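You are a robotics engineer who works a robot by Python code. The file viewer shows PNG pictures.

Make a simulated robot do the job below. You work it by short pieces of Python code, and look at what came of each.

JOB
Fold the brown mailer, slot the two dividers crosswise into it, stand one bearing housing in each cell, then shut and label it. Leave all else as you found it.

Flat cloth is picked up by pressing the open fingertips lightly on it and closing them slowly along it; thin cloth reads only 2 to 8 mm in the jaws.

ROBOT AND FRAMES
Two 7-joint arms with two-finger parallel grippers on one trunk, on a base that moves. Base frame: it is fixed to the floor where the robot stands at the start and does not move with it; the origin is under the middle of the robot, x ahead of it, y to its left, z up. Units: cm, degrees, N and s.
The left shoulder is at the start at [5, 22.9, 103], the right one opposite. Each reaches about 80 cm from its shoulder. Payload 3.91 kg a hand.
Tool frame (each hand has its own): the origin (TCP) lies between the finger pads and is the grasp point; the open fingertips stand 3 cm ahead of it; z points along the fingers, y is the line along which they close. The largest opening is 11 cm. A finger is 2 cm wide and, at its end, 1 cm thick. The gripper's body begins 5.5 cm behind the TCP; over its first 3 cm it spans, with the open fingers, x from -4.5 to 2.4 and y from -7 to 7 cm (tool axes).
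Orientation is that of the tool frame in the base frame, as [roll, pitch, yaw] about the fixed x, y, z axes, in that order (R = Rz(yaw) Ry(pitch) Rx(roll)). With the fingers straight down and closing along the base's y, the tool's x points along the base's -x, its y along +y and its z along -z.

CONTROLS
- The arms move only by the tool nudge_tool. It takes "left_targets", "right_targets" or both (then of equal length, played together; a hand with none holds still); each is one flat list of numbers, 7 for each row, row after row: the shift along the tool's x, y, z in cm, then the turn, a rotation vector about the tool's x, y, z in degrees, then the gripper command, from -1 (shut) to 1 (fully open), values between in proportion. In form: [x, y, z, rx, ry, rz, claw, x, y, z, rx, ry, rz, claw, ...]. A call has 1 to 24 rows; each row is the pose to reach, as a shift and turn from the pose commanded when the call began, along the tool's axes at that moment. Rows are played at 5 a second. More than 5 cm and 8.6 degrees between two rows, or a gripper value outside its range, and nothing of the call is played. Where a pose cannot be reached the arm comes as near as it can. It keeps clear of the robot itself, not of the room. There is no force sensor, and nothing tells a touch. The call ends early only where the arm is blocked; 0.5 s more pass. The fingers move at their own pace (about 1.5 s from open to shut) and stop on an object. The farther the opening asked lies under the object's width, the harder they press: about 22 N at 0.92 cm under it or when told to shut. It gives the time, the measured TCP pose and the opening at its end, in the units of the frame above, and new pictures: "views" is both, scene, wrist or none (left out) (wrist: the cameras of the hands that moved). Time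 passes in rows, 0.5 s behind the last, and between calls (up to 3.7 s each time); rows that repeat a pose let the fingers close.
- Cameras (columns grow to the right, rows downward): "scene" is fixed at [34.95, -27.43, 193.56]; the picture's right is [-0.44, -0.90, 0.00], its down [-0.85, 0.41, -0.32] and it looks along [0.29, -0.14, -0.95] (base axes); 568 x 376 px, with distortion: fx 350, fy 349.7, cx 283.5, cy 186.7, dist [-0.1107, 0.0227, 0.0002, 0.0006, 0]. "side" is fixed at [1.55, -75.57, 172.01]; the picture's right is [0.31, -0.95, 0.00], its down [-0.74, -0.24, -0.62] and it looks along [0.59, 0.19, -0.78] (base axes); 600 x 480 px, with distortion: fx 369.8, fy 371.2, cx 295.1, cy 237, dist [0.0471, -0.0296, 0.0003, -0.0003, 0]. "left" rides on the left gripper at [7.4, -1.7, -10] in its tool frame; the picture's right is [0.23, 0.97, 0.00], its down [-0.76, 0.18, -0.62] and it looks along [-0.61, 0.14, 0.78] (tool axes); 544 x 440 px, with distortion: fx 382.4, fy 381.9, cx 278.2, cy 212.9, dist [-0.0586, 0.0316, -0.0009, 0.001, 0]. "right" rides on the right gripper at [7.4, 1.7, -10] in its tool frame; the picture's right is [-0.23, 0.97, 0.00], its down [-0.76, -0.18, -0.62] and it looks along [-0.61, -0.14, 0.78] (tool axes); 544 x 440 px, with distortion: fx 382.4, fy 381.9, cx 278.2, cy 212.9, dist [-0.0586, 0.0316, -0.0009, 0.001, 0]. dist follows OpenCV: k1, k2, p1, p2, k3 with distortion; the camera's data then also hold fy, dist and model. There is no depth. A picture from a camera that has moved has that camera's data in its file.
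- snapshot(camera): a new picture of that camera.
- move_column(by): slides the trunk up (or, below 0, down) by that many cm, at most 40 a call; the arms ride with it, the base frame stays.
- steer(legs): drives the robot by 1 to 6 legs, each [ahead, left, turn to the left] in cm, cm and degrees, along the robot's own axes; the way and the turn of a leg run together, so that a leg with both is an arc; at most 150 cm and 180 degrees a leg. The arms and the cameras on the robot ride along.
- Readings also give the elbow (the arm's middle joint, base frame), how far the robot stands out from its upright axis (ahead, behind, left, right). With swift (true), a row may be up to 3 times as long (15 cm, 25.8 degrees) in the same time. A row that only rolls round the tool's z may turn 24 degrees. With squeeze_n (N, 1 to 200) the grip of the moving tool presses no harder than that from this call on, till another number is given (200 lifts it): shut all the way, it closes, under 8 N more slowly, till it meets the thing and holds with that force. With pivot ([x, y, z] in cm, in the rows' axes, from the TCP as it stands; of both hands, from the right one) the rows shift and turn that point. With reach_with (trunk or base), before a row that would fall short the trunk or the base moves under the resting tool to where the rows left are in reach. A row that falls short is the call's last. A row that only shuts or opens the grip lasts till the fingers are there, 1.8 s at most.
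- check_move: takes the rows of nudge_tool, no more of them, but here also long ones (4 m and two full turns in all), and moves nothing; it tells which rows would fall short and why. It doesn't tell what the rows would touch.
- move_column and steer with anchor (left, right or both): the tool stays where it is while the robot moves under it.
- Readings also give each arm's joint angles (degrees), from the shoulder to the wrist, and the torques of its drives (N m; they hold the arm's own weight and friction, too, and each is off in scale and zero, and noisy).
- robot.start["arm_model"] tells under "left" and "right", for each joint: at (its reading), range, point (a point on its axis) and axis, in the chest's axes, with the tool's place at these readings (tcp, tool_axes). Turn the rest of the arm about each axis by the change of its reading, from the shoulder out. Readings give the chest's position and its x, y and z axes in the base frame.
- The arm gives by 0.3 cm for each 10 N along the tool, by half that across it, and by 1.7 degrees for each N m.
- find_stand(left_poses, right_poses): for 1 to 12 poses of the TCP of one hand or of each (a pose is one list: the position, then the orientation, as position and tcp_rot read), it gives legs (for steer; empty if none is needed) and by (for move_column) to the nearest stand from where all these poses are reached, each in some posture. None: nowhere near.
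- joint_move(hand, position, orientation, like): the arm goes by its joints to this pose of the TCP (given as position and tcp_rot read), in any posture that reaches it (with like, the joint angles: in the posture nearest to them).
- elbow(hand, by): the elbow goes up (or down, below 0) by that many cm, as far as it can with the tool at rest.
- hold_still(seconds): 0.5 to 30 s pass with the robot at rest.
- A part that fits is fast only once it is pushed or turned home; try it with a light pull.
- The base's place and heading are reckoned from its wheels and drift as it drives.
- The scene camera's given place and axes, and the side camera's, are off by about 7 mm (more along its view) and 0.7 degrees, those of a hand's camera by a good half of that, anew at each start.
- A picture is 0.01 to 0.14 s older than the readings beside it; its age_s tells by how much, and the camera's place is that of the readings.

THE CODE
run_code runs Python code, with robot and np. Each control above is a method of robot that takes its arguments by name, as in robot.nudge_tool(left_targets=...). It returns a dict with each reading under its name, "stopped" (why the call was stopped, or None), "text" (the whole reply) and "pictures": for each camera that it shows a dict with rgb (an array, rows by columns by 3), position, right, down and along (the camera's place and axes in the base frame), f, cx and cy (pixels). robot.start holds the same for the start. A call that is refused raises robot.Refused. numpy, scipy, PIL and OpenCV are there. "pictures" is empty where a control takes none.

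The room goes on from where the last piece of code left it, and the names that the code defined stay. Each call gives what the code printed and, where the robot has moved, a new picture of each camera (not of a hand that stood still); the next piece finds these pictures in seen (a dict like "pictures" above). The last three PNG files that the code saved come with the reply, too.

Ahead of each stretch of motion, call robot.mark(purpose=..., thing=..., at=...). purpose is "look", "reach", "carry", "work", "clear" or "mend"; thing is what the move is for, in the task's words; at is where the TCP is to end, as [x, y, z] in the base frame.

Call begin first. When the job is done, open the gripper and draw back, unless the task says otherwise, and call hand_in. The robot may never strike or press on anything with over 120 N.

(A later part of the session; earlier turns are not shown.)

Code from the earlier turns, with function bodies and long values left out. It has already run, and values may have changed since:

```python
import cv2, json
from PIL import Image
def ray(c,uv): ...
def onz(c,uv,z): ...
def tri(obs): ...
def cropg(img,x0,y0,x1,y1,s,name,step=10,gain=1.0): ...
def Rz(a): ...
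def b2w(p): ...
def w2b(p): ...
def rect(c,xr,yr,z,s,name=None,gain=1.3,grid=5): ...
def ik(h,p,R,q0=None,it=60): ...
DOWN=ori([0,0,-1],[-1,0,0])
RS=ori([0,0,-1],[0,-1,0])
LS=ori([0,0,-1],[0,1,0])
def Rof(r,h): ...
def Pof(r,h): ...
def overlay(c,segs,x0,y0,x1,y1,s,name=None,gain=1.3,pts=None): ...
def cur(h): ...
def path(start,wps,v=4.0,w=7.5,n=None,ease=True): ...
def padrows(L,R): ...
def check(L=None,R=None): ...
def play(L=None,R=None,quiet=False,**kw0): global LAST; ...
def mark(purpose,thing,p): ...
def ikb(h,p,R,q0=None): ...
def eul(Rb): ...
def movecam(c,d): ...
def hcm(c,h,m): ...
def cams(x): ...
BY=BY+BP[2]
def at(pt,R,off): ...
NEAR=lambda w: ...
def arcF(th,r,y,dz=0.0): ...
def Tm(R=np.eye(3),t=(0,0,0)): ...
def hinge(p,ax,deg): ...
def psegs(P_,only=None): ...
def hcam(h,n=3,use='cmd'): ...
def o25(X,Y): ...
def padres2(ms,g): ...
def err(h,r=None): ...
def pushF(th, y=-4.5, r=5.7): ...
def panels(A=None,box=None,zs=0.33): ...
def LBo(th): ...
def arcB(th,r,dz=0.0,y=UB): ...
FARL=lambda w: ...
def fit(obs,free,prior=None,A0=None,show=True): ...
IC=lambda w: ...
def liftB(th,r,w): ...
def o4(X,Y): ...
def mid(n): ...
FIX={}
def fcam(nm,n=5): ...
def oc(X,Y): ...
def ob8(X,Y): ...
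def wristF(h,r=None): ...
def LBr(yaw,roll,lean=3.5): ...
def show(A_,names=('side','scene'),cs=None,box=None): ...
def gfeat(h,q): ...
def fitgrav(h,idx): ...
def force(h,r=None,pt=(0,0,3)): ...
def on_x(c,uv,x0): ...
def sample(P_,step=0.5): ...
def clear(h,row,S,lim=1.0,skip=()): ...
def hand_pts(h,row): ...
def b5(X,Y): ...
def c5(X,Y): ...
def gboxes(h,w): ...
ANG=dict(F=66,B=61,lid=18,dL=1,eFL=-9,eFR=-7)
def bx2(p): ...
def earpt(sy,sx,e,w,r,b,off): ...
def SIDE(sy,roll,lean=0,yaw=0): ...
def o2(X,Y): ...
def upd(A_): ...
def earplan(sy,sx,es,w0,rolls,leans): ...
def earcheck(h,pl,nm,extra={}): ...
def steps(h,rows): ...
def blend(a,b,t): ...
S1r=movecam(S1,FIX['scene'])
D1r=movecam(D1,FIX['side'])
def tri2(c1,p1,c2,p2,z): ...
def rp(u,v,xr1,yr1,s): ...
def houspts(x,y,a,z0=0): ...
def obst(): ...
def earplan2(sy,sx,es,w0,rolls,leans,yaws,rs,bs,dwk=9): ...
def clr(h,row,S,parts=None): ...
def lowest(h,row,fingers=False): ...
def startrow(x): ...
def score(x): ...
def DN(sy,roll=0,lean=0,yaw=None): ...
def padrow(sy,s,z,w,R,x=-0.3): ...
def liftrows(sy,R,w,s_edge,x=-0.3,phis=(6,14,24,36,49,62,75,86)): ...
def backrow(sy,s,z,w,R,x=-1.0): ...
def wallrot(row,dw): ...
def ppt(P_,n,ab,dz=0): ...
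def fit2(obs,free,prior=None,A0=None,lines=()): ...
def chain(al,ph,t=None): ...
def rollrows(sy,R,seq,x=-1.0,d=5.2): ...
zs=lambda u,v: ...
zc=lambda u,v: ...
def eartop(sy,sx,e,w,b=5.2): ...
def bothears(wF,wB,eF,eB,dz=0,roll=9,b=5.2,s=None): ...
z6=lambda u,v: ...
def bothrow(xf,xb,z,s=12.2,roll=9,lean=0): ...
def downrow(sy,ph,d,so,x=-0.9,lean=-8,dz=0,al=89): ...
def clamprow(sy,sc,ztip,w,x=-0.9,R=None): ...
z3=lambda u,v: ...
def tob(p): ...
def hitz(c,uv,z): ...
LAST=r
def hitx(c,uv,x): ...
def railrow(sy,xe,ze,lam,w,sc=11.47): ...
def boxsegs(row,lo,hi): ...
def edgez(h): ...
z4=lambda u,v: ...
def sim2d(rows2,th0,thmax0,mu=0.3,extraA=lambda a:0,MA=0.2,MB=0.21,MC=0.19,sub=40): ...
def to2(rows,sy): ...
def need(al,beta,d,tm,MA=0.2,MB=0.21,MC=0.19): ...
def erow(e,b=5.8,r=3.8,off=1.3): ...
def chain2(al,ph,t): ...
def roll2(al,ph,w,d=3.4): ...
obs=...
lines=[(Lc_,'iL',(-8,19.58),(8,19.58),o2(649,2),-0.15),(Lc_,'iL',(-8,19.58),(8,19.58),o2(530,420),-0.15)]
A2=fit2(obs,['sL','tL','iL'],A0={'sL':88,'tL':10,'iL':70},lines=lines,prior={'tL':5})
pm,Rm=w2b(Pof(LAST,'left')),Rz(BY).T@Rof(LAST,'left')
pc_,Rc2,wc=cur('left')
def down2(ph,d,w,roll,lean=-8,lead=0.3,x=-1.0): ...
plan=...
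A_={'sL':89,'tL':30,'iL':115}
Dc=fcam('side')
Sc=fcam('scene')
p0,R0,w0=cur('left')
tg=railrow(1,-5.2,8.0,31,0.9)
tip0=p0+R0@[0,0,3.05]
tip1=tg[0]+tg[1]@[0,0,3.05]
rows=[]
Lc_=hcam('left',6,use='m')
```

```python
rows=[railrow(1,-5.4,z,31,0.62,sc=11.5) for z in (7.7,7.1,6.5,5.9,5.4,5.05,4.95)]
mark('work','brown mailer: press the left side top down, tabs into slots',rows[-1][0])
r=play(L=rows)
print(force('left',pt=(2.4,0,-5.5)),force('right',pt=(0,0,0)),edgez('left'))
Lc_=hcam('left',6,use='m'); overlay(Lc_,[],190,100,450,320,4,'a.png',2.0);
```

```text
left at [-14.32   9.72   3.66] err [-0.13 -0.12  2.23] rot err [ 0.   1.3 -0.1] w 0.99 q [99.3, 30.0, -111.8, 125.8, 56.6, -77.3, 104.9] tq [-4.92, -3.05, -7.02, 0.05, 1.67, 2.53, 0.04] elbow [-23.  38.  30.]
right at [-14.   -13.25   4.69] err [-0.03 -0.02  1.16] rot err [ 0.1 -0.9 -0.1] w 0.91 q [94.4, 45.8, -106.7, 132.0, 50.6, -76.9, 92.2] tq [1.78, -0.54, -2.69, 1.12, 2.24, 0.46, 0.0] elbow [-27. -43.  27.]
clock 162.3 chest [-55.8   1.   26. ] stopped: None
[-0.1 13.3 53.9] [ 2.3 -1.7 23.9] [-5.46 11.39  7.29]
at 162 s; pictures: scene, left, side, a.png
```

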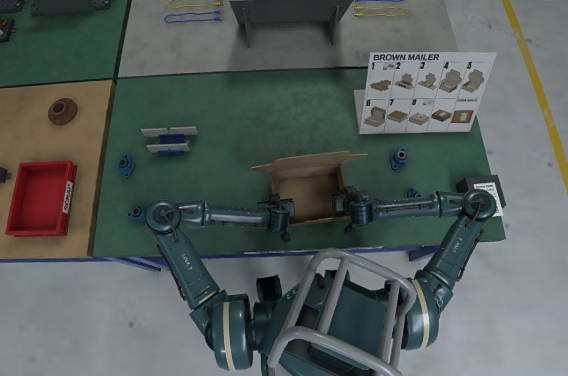

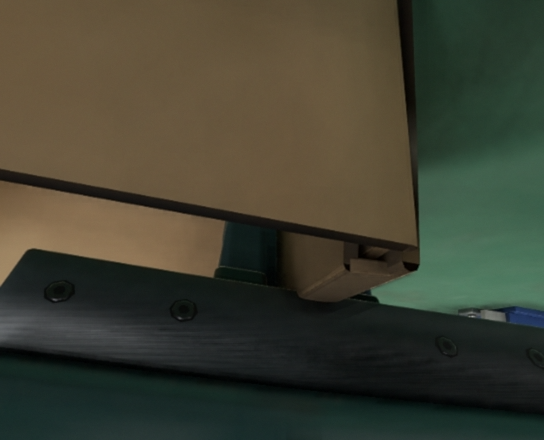

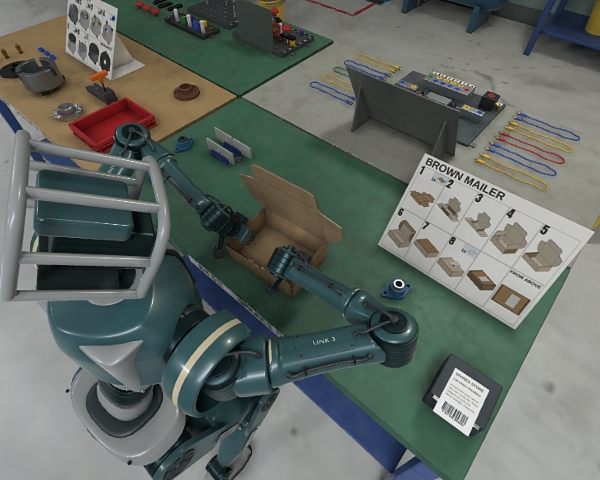

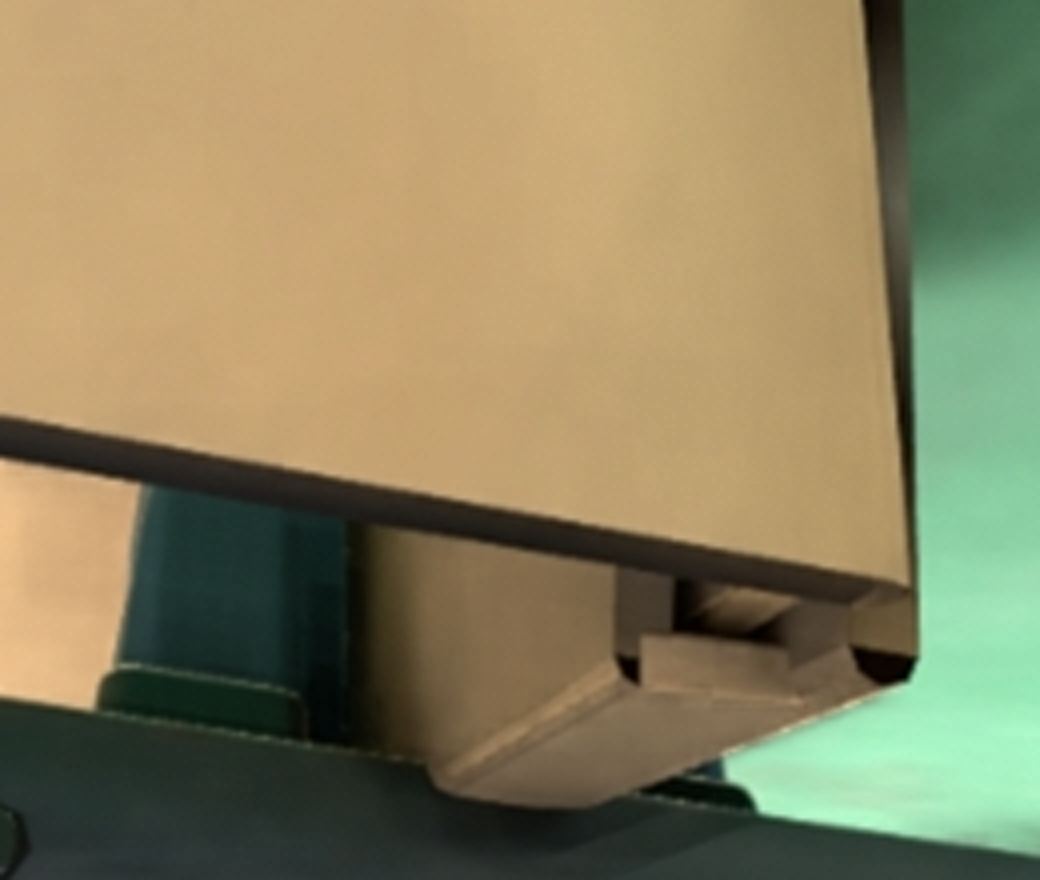

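```python
p,R,w=cur('left')
rows=[(p+[0,0,dz],R,w_) for dz,w_ in ((1.2,w),(2.4,2.2),(3.3,2.2),(3.6,2.2))]
mark('work','brown mailer: check that the left tabs hold',rows[-1][0])
r=play(L=rows)
print(force('left',pt=(0,0,1)),force('right',pt=(0,0,0)),edgez('left'))
Lc_=hcam('left',6,use='m'); overlay(Lc_,[],0,0,544,440,2,'a.png',1.8)
ANG.update(sL=90,tL=84,iL=96,eBL=90,eFL=90)
Dc=fcam('side',10); Sc=fcam('scene',10)
Image.fromarray(np.hstack([overlay(Dc,[],130,105,260,205,7,None,1.5),overlay(Sc,[],100,110,230,210,7,None,1.6)])).save('b.png')
Image.fromarray(np.hstack([overlay(D1r,[],0,104,400,480,2,None,1.4),overlay(S1r,[],60,0,460,376,2,None,1.4)])).save('c.png')
print({k:v for k,v in robot.start.items() if k in ('stands out','trunk travel left (down, up)','chest position','robot x, y, heading')})
```

```text
left at [-14.18   9.72   5.02] err [ 0.   -0.12 -0.01] rot err [-0.1  0.2 -0.1] w 2.18 q [100.5, 30.7, -110.4, 127.2, 56.9, -78.6, 105.0] tq [11.24, -0.29, 5.3, -0.39, -0.54, -0.24, 0.01] elbow [-23.  38.  30.]
right at [-14.   -13.25   4.69] err [-0.03 -0.02  1.16] rot err [ 0.1 -0.9 -0.1] w 0.91 q [94.6, 45.9, -106.6, 132.5, 50.6, -77.2, 92.4] tq [1.41, -0.49, -2.89, -0.54, 1.53, 0.58, 0.0] elbow [-27. -43.  27.]
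clock 163.5 chest [-55.5   0.9  25.9] stopped: None
[-0.5 -0.5 -0. ] [-4.3 -2.8 27.9] [-5.39 11.39  8.56]
{'trunk travel left (down, up)': [-25.0, 25.3], 'robot x, y, heading': [0.08, 0.02, -0.1], 'stands out': [46.0, 29.5, 29.5, 58.6], 'chest position': [-0.1, -0.09, 102.94]}
at 164 s; pictures: scene, left, side, a.png, b.png, c.png
```

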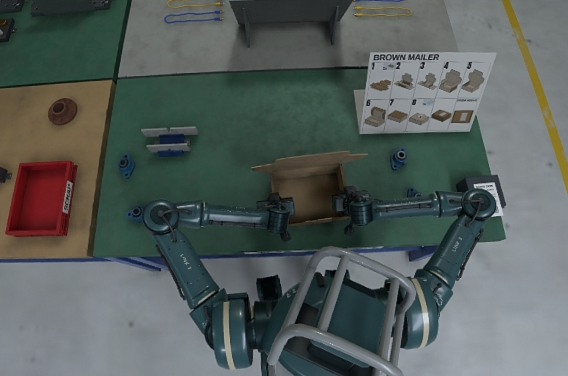

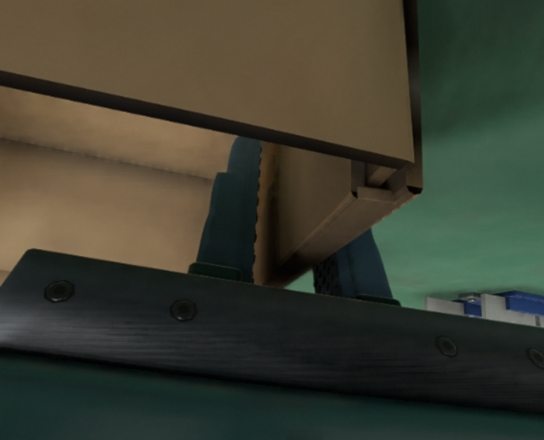

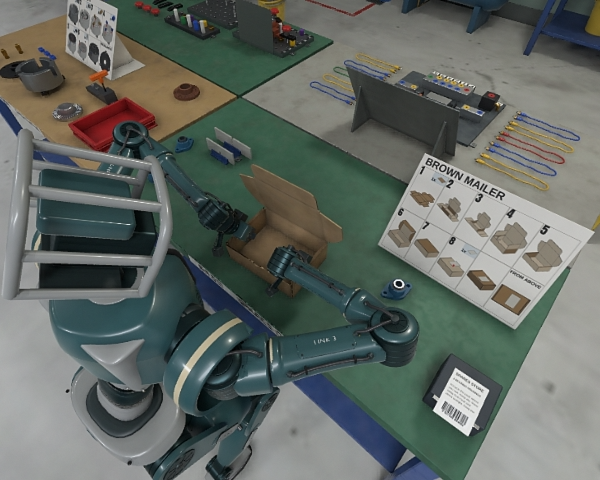

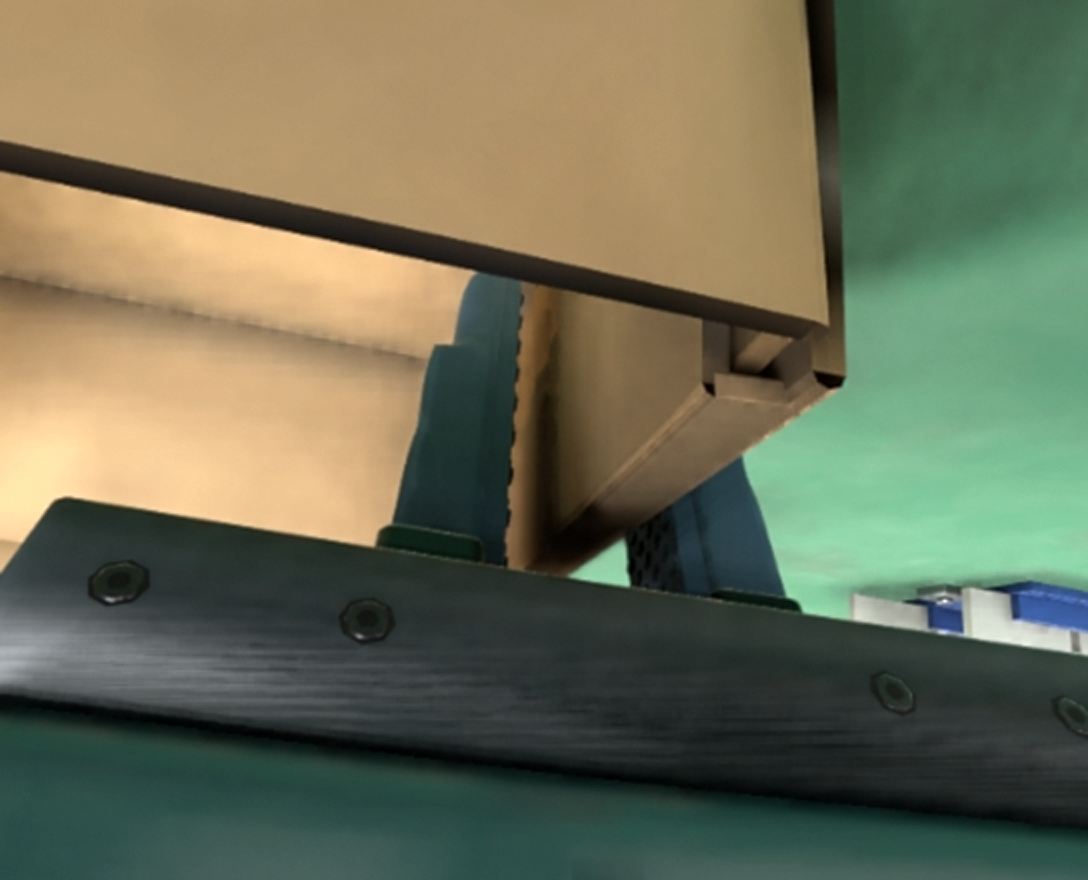

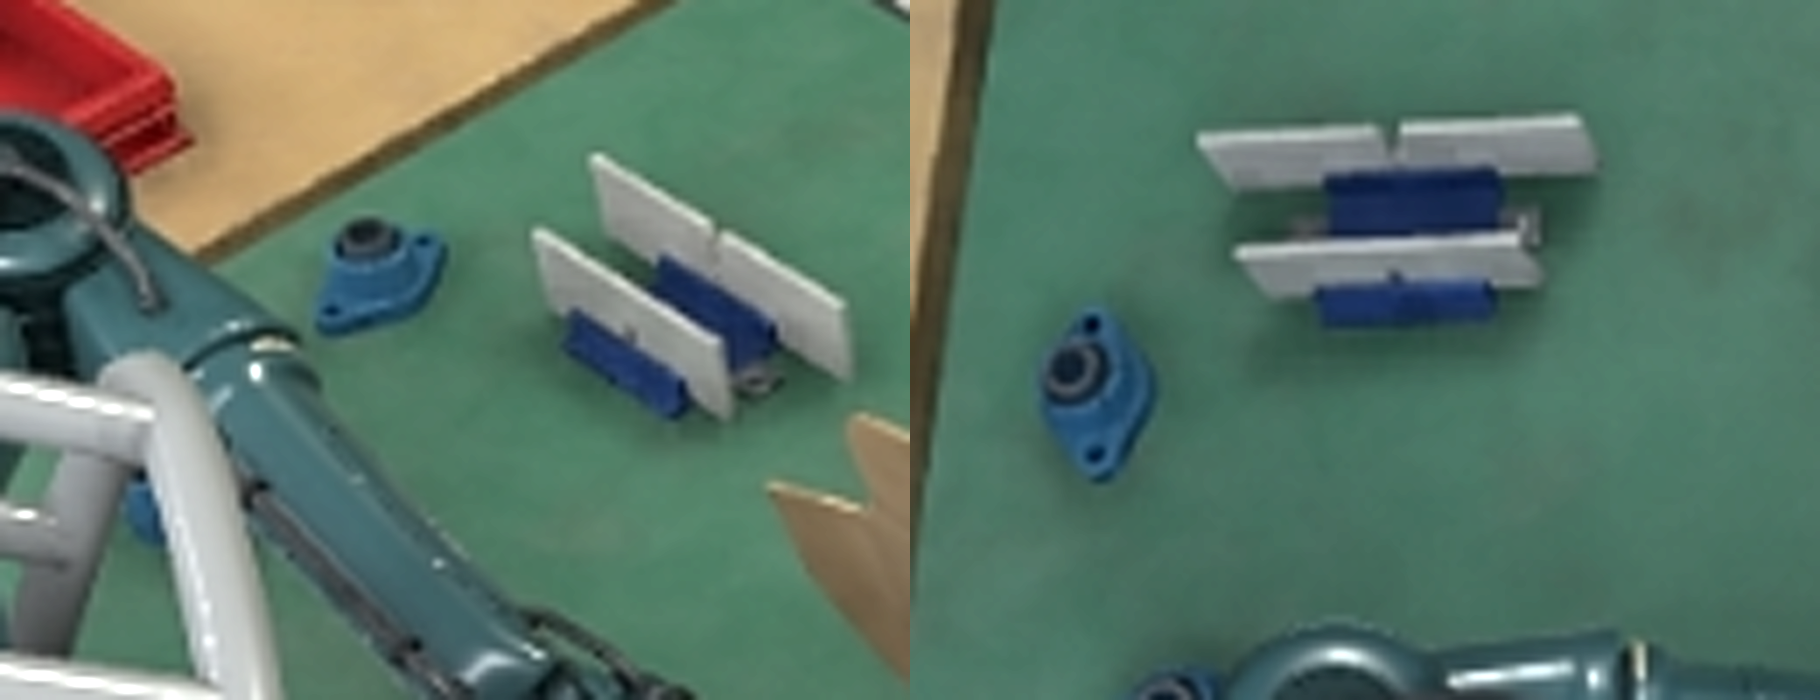

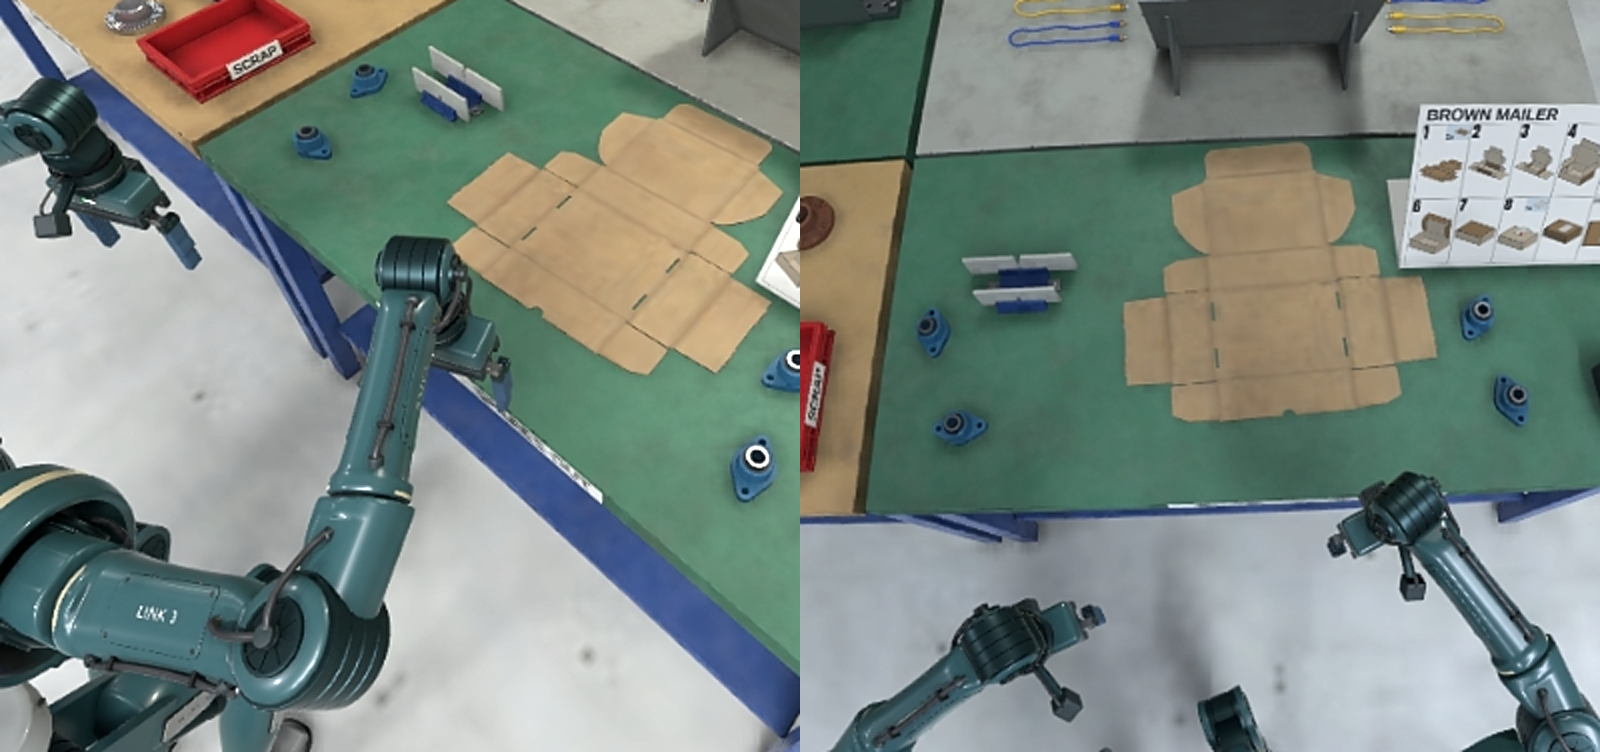

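```python
def T2(*cu):
    t=tri(list(cu)); t=t[0] if isinstance(t,tuple) else t; return w2b(t)
d7=lambda u,v:(130+(u+.5)/7-.5,105+(v+.5)/7-.5); s7=lambda u,v:(100+(u-910+.5)/7-.5,110+(v+.5)/7-.5)
for nm,a,b in (('L top-left',(595,157),(1200,137)),('L top-right',(844,304),(1578,119)),('L bot-right',(851,381),(1598,172)),('L slot',(718,235),(1389,128)),
               ('S top-left',(538,232),(1236,252)),('S top-right',(721,339),(1519,237)),('S bot-right',(728,417),(1540,283)),('S slot top',(631,332),(1396,277)),
               ('H3 top',(367,234),(1071,371)),('H3 hole far',(424,241),(1092,324)),('H3 hole near',(331,311),(1096,454)),('rack front tl',(570,315),(1315,290)),('rack front tr',(688,390),(1494,284))):
    print(nm,T2((Dc,d7(*a)),(Sc,s7(*b))).round(2))
a=rect(S1r,(-22,14),(46,72),1.2,16,None,1.8); b=rect(D1r,(-22,14),(46,72),1.2,16,None,1.6); Image.fromarray(np.hstack([a,b])).save('a.png')
am=robot.start['arm_model']['left']; print(am['range'],am['slides'])
for X,Y in ((17,40),(10.5,42)):
    R=SIDE(1,0,0,-2); print(robot.find_stand(left_poses=[list(map(float,b2w([X,Y,6])))+eul(R)])['text'])
```

```text
L top-left [16.6  54.37  5.36]
L top-right [15.62 35.01  5.32]
L bot-right [15.41 35.14  0.22]
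L slot [16.34 44.82  4.78]
S top-left [10.19 52.33  5.04]
S top-right [ 9.36 37.92  5.51]
S bot-right [ 9.2  38.19  0.37]
S slot top [ 9.24 44.96  2.59]
H3 top [ 5.33 61.05  3.68]
H3 hole far [ 9.   61.37  0.97]
H3 hole near [ 1.78 60.79  0.93]
rack front tl [ 9.14 49.46  1.72]
rack front tr [ 8.71 40.28  1.52]
[[-66.0, 170.0], [-23.0, 147.0], [-147.0, 147.0], [2.0, 144.0], [-164.0, 164.0], [-115.0, 115.0], [-172.0, 172.0]] [False, False, False, False, False, False, False]
legs: [[0.0, 30.0, 0.0], [0.0, 0.0, -60.0]]
by: 0.0
legs: [[0.0, 15.0, 0.0], [0.0, 0.0, -60.0]]
by: 0.0
at 164 s; pictures: scene, side, a.png
```

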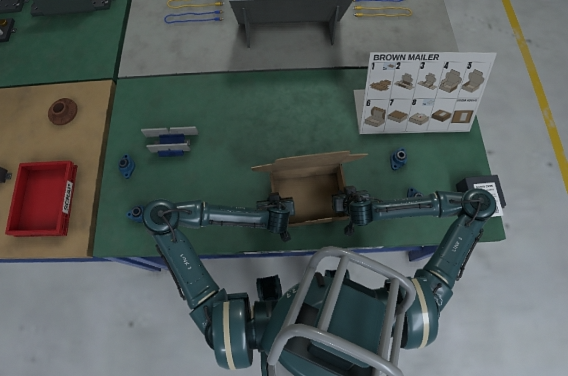

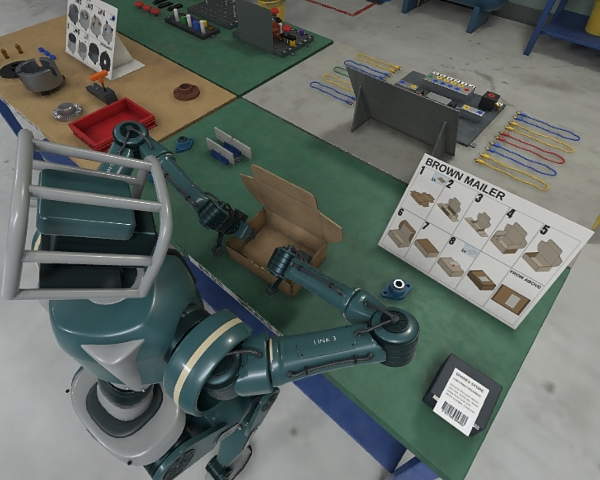

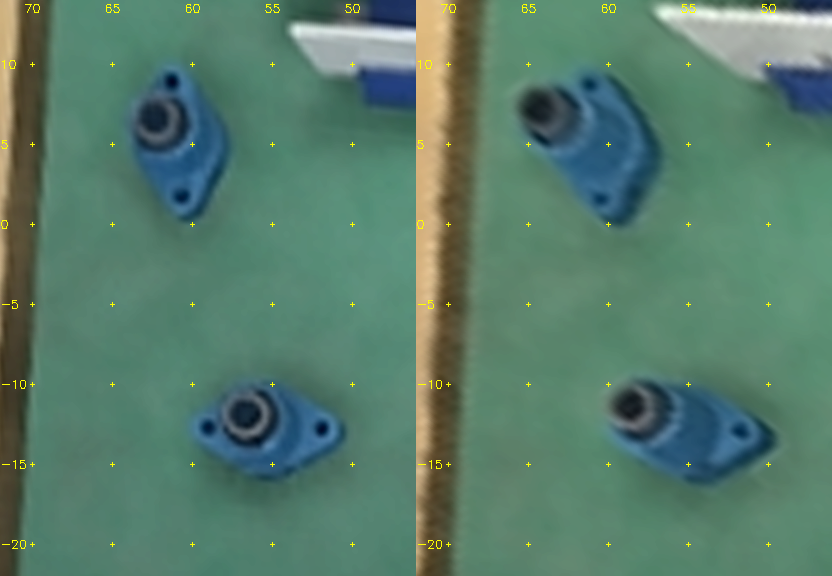

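```python
def ikS(h,p,R,stand,q0):
    x,y,th=stand; c=np.array([x,y,25.5]); A=Rz(th)
    q,e,a,el,mg=ik(h,A.T@(np.array(p)-c),A.T@R,q0); return q,e,a,A@el+c,mg
qs=[95,40,-95,100,95,-80,0]
poses={'long grasp':([15.7,37.2,4.5],SIDE(1,-12,0,-2.9)),'long lift':([15.7,37.2,14],SIDE(1,-12,0,-2.9)),'long over box':([-15,-9.1,14],SIDE(1,-12,0,2.2)),'long place':([-12.7,-9.1,4.7],SIDE(1,-12,0,2.2)),
 'short grasp':([9.9,48,4.5],SIDE(1,10,0,-2.9)),'short place':([-16,-1.7,4.7],DN(1,0,-10)),'H3':([5.3,61,4.5],SIDE(1,0,0,4.6)),'H3 lift':([5.3,61,13],SIDE(1,0,0,4.6)),'H3 place':([-17.7,3.7,4.7],DN(1,0,0)),'H4':([-13.5,55.5,4.4],DN(1,0,-20,0)),'H4 place':([-10,4,4.7],DN(1,0,-20))}
for stand in ((-55.6,12,-38),(-55.6,17,-33),(-55.6,20,-36)):
    print(stand)
    for k,(p,R) in poses.items():
        q,e,a,el,mg=ikS('left',p,R,stand,qs); print('  ',k,round(mg),round(e,1),np.round(q),el.round(0))
```

```text
(-55.6, 12, -38)
   long grasp 23 0.0 [ 82.  77. -84.  65.  78. -92. -66.] [-12.  45.  24.]
   long lift 11 0.0 [ 102.   76.  -92.   64.   77. -104.  -69.] [-12.  44.  27.]
   long over box 18 0.0 [ 109.   20. -102.   88.  111.  -97.   16.] [-10.  17.  35.]
   long place 23 0.0 [  96.   22. -102.   86.   99.  -92.   14.] [-8. 16. 28.]
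   short grasp 32 0.0 [ 68.  97. -77.  65. 106. -83. -88.] [-20.  52.  27.]
   short place 24 0.0 [  95.   38. -100.  120.   82.  -87.  122.] [-7. 25. 28.]
   H3 35 0.0 [ 68. 106. -84.  60. 103. -80. -94.] [-24.  55.  28.]
   H3 lift 25 0.0 [ 53. 109. -61.  59. 103. -90. -95.] [-24.  54.  31.]
   H3 place 17 0.0 [ 92.  50. -96. 127.  88. -86. 117.] [-7. 32. 26.]
   H4 0 2.1 [  51.  147. -100.  121.  110.  -29.   -2.] [-42.  54.  41.]
   H4 place 18 0.0 [ 93.  51. -99. 126.  69. -92. 115.] [-7. 32. 26.]
(-55.6, 17, -33)
   long grasp 22 0.0 [ 87.  63. -90.  61.  79. -93. -61.] [-11.  47.  25.]
   long lift 13 0.0 [ 103.   62.  -98.   60.   83. -102.  -64.] [-11.  47.  29.]
   long over box 16 0.0 [ 105.    3. -100.   68.  109.  -99.    8.] [-14.  17.  33.]
   long place 20 0.0 [  93.    4. -100.   65.   98.  -95.    6.] [-13.  17.  27.]
   short grasp 30 0.0 [ 71.  87. -74.  70. 100. -85. -78.] [-19.  58.  25.]
   short place 29 0.0 [  96.   23. -100.  105.   84.  -86.  118.] [-9. 26. 28.]
   H3 33 0.0 [ 64. 100. -74.  70.  98. -82. -82.] [-24.  61.  27.]
   H3 lift 19 0.0 [ 58. 101. -54.  69.  94. -96. -82.] [-25.  61.  29.]
   H3 place 30 0.0 [ 94.  34. -98. 114.  91. -84. 115.] [-8. 32. 27.]
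   H4 3 0.0 [ 62. 144. -92. 130.  87. -42.  24.] [-46.  62.  37.]
   H4 place 26 0.0 [  95.   34. -101.  112.   72.  -89.  114.] [-8. 32. 27.]
(-55.6, 20, -36)
   long grasp 22 0.0 [ 87.  65. -90.  65.  80. -93. -58.] [-10.  49.  25.]
   long lift 12 0.0 [ 104.   64.  -98.   63.   83. -103.  -60.] [-10.  49.  29.]
   long over box 14 0.0 [ 104.    2. -100.   62.  108. -101.    7.] [-14.  17.  33.]
   long place 19 0.0 [ 92.   3. -99.  59.  97. -96.   5.] [-13.  17.  26.]
   short grasp 32 0.0 [ 69.  91. -74.  75. 101. -83. -74.] [-19.  60.  26.]
   short place 29 0.0 [  95.   21. -100.  101.   84.  -86.  118.] [-9. 26. 28.]
   H3 36 0.0 [ 63. 105. -76.  77. 100. -79. -77.] [-24.  63.  29.]
   H3 lift 25 0.0 [ 50. 108. -54.  75. 101. -90. -78.] [-25.  63.  31.]
   H3 place 31 0.0 [ 93.  32. -97. 111.  91. -84. 116.] [-7. 32. 27.]
   H4 1 0.0 [ 55. 146. -92. 135.  84. -37.  31.] [-44.  63.  39.]
   H4 place 26 0.0 [  95.   33. -101.  109.   73.  -89.  116.] [-7. 32. 27.]
at 164 s; pictures: none, as the robot has not moved
```

```python
Sc=fcam('scene',5); Dc=fcam('side',5)
Image.fromarray(cv2.resize(np.clip(Sc['rgb']*1.4,0,255).astype(np.uint8),None,fx=2,fy=2,interpolation=cv2.INTER_CUBIC)).save('a.png')
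Image.fromarray(cv2.resize(np.clip(Dc['rgb']*1.3,0,255).astype(np.uint8),None,fx=2,fy=2,interpolation=cv2.INTER_CUBIC)).save('b.png')
print(LS,RS,DOWN)
print(FIX)
```

```text
[[ 0.  1.  0.]
 [ 1. -0.  0.]
 [ 0.  0. -1.]] [[ 0. -1.  0.]
 [-1. -0.  0.]
 [ 0. -0. -1.]] [[-1.  0.  0.]
 [ 0.  1.  0.]
 [ 0.  0. -1.]]
{'scene': array([-0.83501427,  0.29062931, -0.25986475, -0.18747774, -0.19170972,
        0.08313227]), 'side': array([-0.01608386,  0.33262033, -0.24084465,  0.26050979,  0.44984792,
        0.1277943 ])}
at 164 s; pictures: a.png, b.png
```

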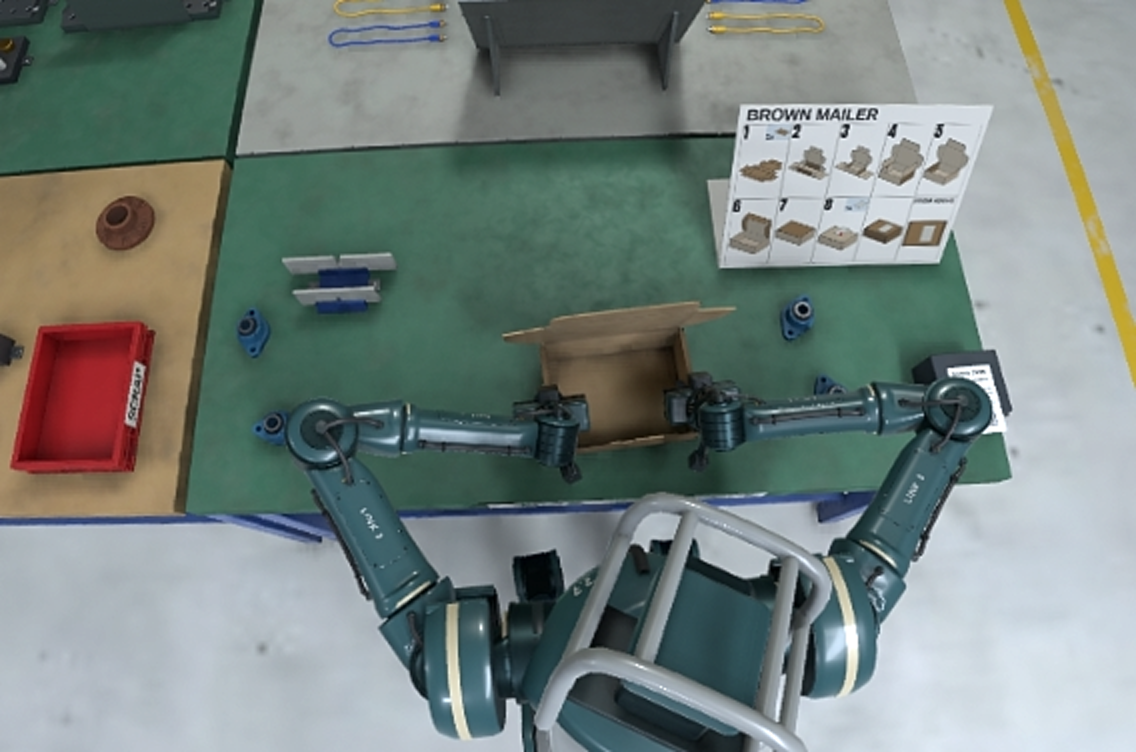

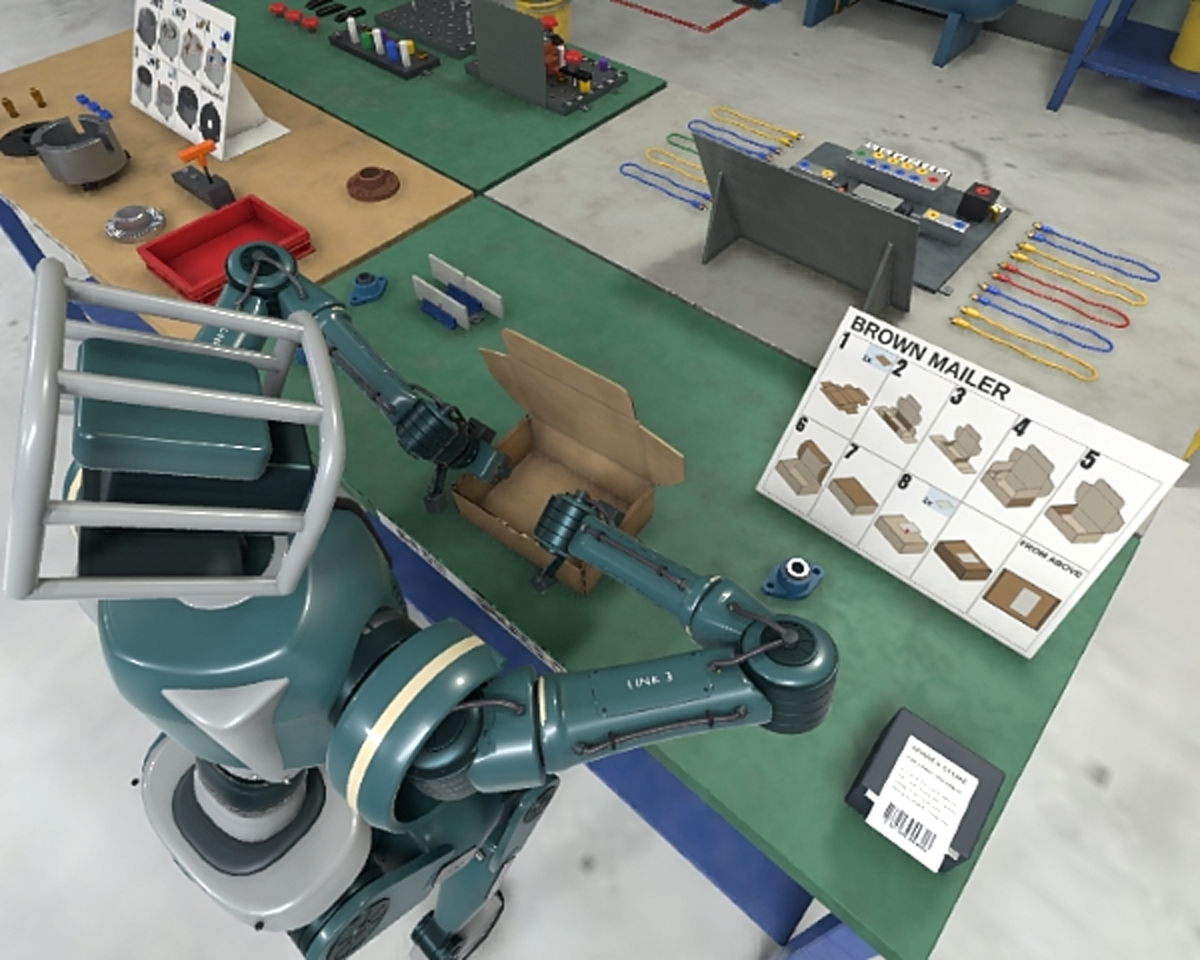

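```python
ST0=(-55.6,1.0,0.0); ST1=(-55.6,17.0,-33.0)
def ride(p,R,a,b):
    Rr=Rz(b[2]-a[2]); q=Rr@(np.array(p,float)-[a[0],a[1],0])+[b[0],b[1],0]; return q,Rr@R
pH,RH=np.array([11.5,43,16.]),SIDE(1,-8,0,-2.9)
pL,RL=ride(pH,RH,ST1,ST0); print(pL.round(1))
l0=cur('left'); r0=cur('right')
up=np.array([-2.6,0,7.4])
pR,RR=np.array([-19,-24,22.]),DN(-1,0,-31,85)
print('right after',ride(pR,RR,ST0,ST1)[0].round(1))
ra=(r0[0]+[0,0,1.1],r0[1],0); rb=(ra[0],r0[1],3.0)
Lp=path(l0,[(l0[0]+up,l0[1],3.0),(np.array([-17.5,24,16.]),blend(l0[1],RL,0.35),3.4),(pL,RL,3.6)],v=4.6,w=8)
Rp=path(rb,[(rb[0]+up,r0[1],3.0),(np.array([-19,-17,17.]),blend(r0[1],RR,0.35),4),(pR,RR,7.0)],v=4.6,w=8)
print(len(Lp),len(Rp))
L1=[l0,l0]+Lp; R1=[ra,rb]+Rp
S=sample(panels())
for i,(a,b) in enumerate(zip(*padrows(L1,R1)[:2])): print(i,a[0].round(1),clear('left',a,S,0.6),'|',b[0].round(1),clear('right',b,S,0.6))
check(L1,R1)
print(ikb('left',pL,RL)); print(ikb('right',pR,RR))
# base footprint from the scene picture
for uv in [(258,277),(277,277),(258,298),(277,298),(338,273),(150,268),(160,270),(410,258)]:
    print(uv,w2b(onz(Sc,uv,5))[0].round(1))
cropg(Sc['rgb'],90,220,470,376,3,'a.png',20,1.8)
```

```text
[-13.5  59.4  16. ]
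right after [-38.5 -23.9  22. ]
15 14
0 [-14.2   9.8   5. ]  | [-14.  -13.2   4.6] f+/eFR:-0.3 f-/eFR:0.2 f+/eBR:-0.3 f-/eBR:0.3 f+/sR:0.0 f-/sR:-0.1 rail/sR:0.6 f+/iR:-0.3 f-/iR:0.3 rail/iR:0.5
1 [-14.2   9.8   5. ]  | [-14.  -13.2   4.6] rail/sR:0.6 rail/iR:0.5
2 [-14.9   9.8   7. ]  | [-14.7 -13.2   6.7] 
3 [-16.4   9.8  11.1]  | [-16.1 -13.2  10.7] 
4 [-17.   10.8  13.6]  | [-17.2 -13.4  13.3] 
5 [-17.3  14.7  14.9]  | [-18.  -14.3  14.7] 
6 [-17.4  18.9  15.6]  | [-18.7 -15.5  15.8] 
7 [-17.5  23.2  16. ]  | [-19.  -16.8  16.8] 
8 [-17.5  27.5  16. ]  | [-19.  -17.7  17.7] 
9 [-17.3  31.8  16. ]  | [-19.  -18.7  18.6] 
10 [-17.  36.  16.]  | [-19.  -19.7  19.4] 
11 [-16.6  40.3  16. ]  | [-19.  -20.6  20.1] 
12 [-16.1  44.6  16. ]  | [-19.  -21.6  20.8] 
13 [-15.5  48.8  16. ]  | [-19.  -22.6  21.4] 
14 [-14.8  53.   16. ]  | [-19.  -23.5  21.8] 
15 [-13.9  57.3  16. ]  | [-19. -24.  22.] 
16 [-13.5  59.4  16. ]  | [-19. -24.  22.] 
17 rows: every row is in reach
(array([ 105.97622074,   75.41288238,  -94.11737919,   72.51014971,
         82.97719146, -105.65312968,  -64.92899557]), np.float64(7.944109290391274e-15), np.float64(1.5233107422907373e-14), array([-41.32218915,  53.40290128,  28.4900103 ]), np.float64(9.346870319111787))
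(array([ 95.5907421 ,  76.81472421, -71.77549069, 117.70123786,
       122.7291089 , -86.21546378, -38.42023081]), np.float64(1.2809491335957507e-14), np.float64(1.1339064208780582e-14), array([-41.464264  , -51.64525022,  27.48913625]), np.float64(26.29876213951158))
(258, 277) [-31.   21.8 -75. ]
(277, 277) [-32.   11.9 -75. ]
(258, 298) [-41.8  22.7 -75. ]
(277, 298) [-42.7  12.9 -75. ]
(338, 273) [-33.2 -20.4 -75. ]
(150, 268) [-21.4  79.5 -75. ]
(160, 270) [-22.9  74.  -75. ]
(410, 258) [-29.6 -60.6 -75. ]
at 164 s; pictures: scene, side, a.png
```

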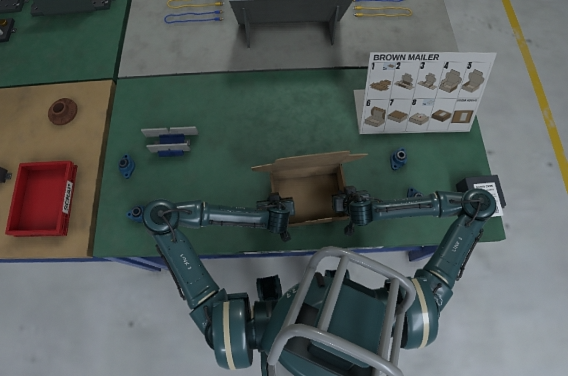

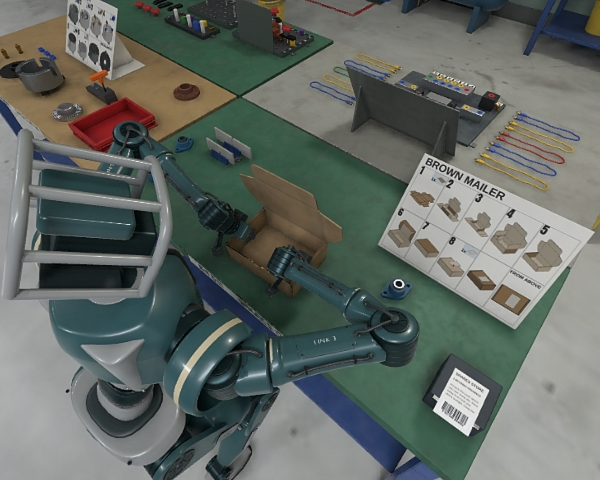

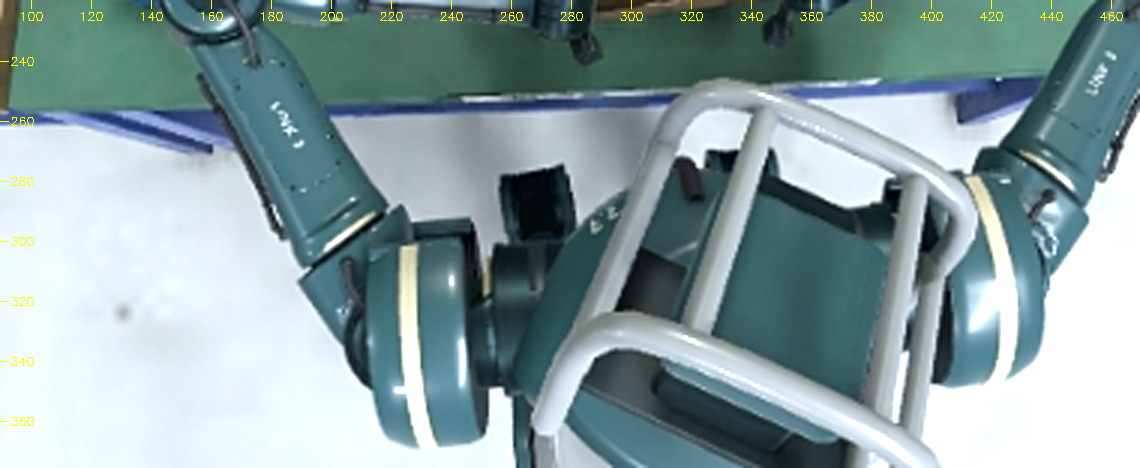

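```python
cropg(Dc['rgb'],120,330,380,480,4,'a.png',20,1.9)
cropg(S1r['rgb'],90,180,470,376,3,'b.png',20,1.6)
cropg(D1r['rgb'],0,200,400,480,3,'c.png',20,1.6)
print(robot.start.keys()); print(robot.start.get('stands out'), robot.start.get('chest position'))
```

```text
dict_keys(['stopped', 'text', 'clock', 'left_position', 'left_tcp_rot', 'left_width', 'left_joint angles', 'left_joint torques', 'left_elbow', 'right_position', 'right_tcp_rot', 'right_width', 'right_joint angles', 'right_joint torques', 'right_elbow', 'trunk travel left (down, up)', 'robot x, y, heading', 'stands out', 'chest position', 'chest axes', 'pictures', 'arm_model'])
[46.0, 29.5, 29.5, 58.6] [-0.1, -0.09, 102.94]
at 164 s; pictures: a.png, b.png, c.png
```

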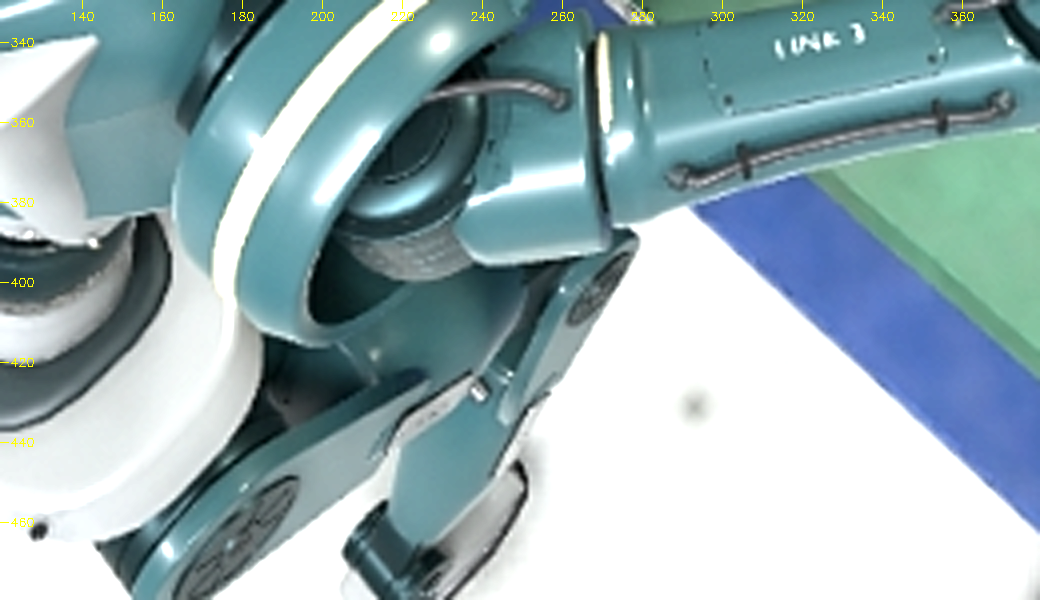

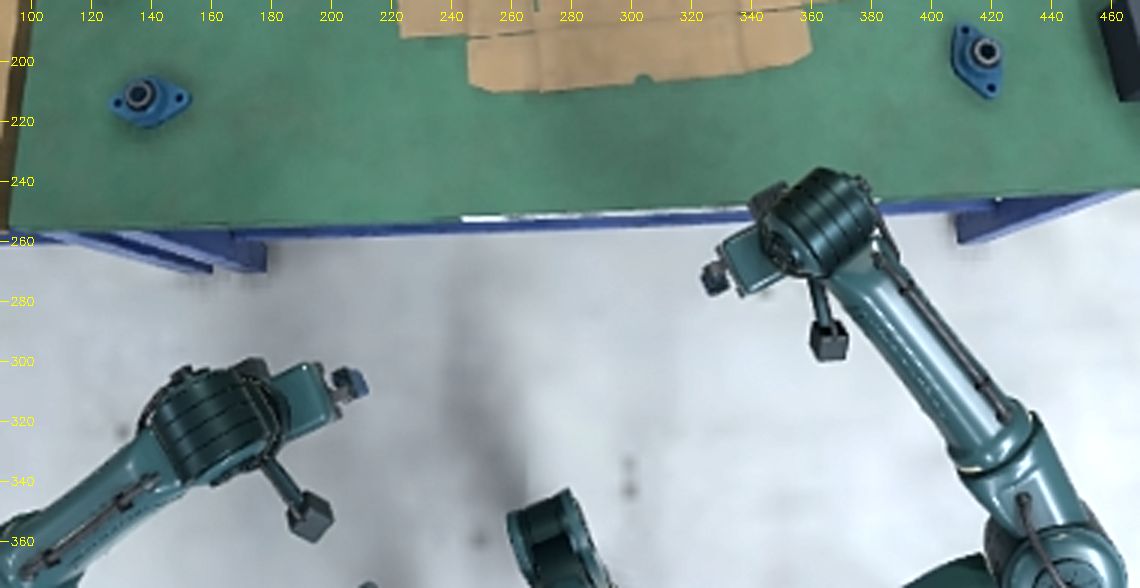

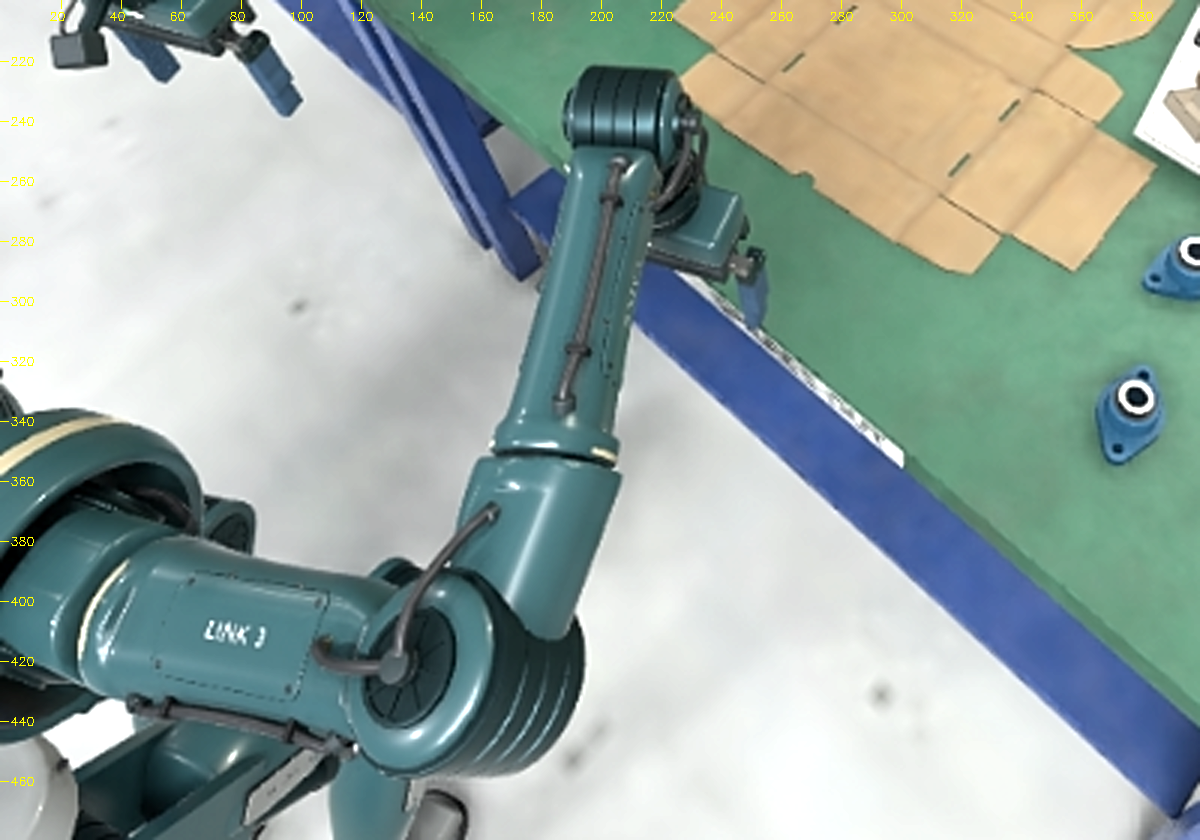

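```python
p,e=tri([(Sc,(345,273)),(Dc,(270,401))]); print('right knee',w2b(p).round(1),e)
p,e=tri([(Sc,(346,270)),(Dc,(278,390))]); print('right knee front',w2b(p).round(1),e)
zk=w2b(p)[2]
for uv in [(257,277),(277,276)]:
    k=w2b(onz(Sc,uv,80+zk))[0]; print('left knee',k.round(1),'after',ride(k,np.eye(3),ST0,ST1)[0].round(1))
# table edge and apron
for uv in [(200,255),(300,252)]: print('edge',w2b(onz(S1r,uv,80))[0].round(1))
for uv in [(300,355),(400,435)]: print('edge',w2b(onz(D1r,uv,80))[0].round(1))
c=D1r
for uv in [(300,390),(250,345)]:
    d=Rz(BY).T@ray(c,uv)[0]; o=w2b(c['position'])
    print('apron bottom',[(o+d*(x-o[0])/d[0]).round(1) for x in (-28,-26,-24)])
print('leg',w2b(onz(S1r,(178,270),0))[0].round(1))
print(robot.find_stand(left_poses=[list(b2w((15.7,37.2,4.5)))+eul(SIDE(1,-12,0,-2.9)), list(b2w((-12.7,-9.1,4.7)))+eul(SIDE(1,-12,0,2)), list(b2w((9.9,48,4.5)))+eul(SIDE(1,10,0,-2.9)), list(b2w((5.3,61,4)))+eul(SIDE(1,0,0,4.6))])['text'])
```

```text
right knee [-37.1 -17.7 -41.5] [3.1588342058789087, 4.225322414384028]
right knee front [-34.8 -18.  -38. ] [0.08770499338267963, 0.11522795806243419]
left knee [-33.9  19.9 -38. ] after [-27.1  21.1 -38. ]
left knee [-34.3  11.5 -38. ] after [-32.1  14.2 -38. ]
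edge [-28.4  35.3   0. ]
edge [-30.4   3.    0. ]
edge [-32.3 -25.3   0. ]
edge [-32.6 -53.4   0. ]
apron bottom [array([-28. , -22.2, -47.5]), array([-26. , -20.7, -56.2]), array([-24. , -19.2, -65. ])]
apron bottom [array([-28. ,   1.6, -42.8]), array([-26. ,   4.6, -51.2]), array([-24. ,   7.6, -59.6])]
leg [-23.1  65.6 -80. ]
legs: [[0.0, 22.5, 0.0], [0.0, 0.0, -60.0]]
by: 0.0
at 164 s; pictures: scene, side
```

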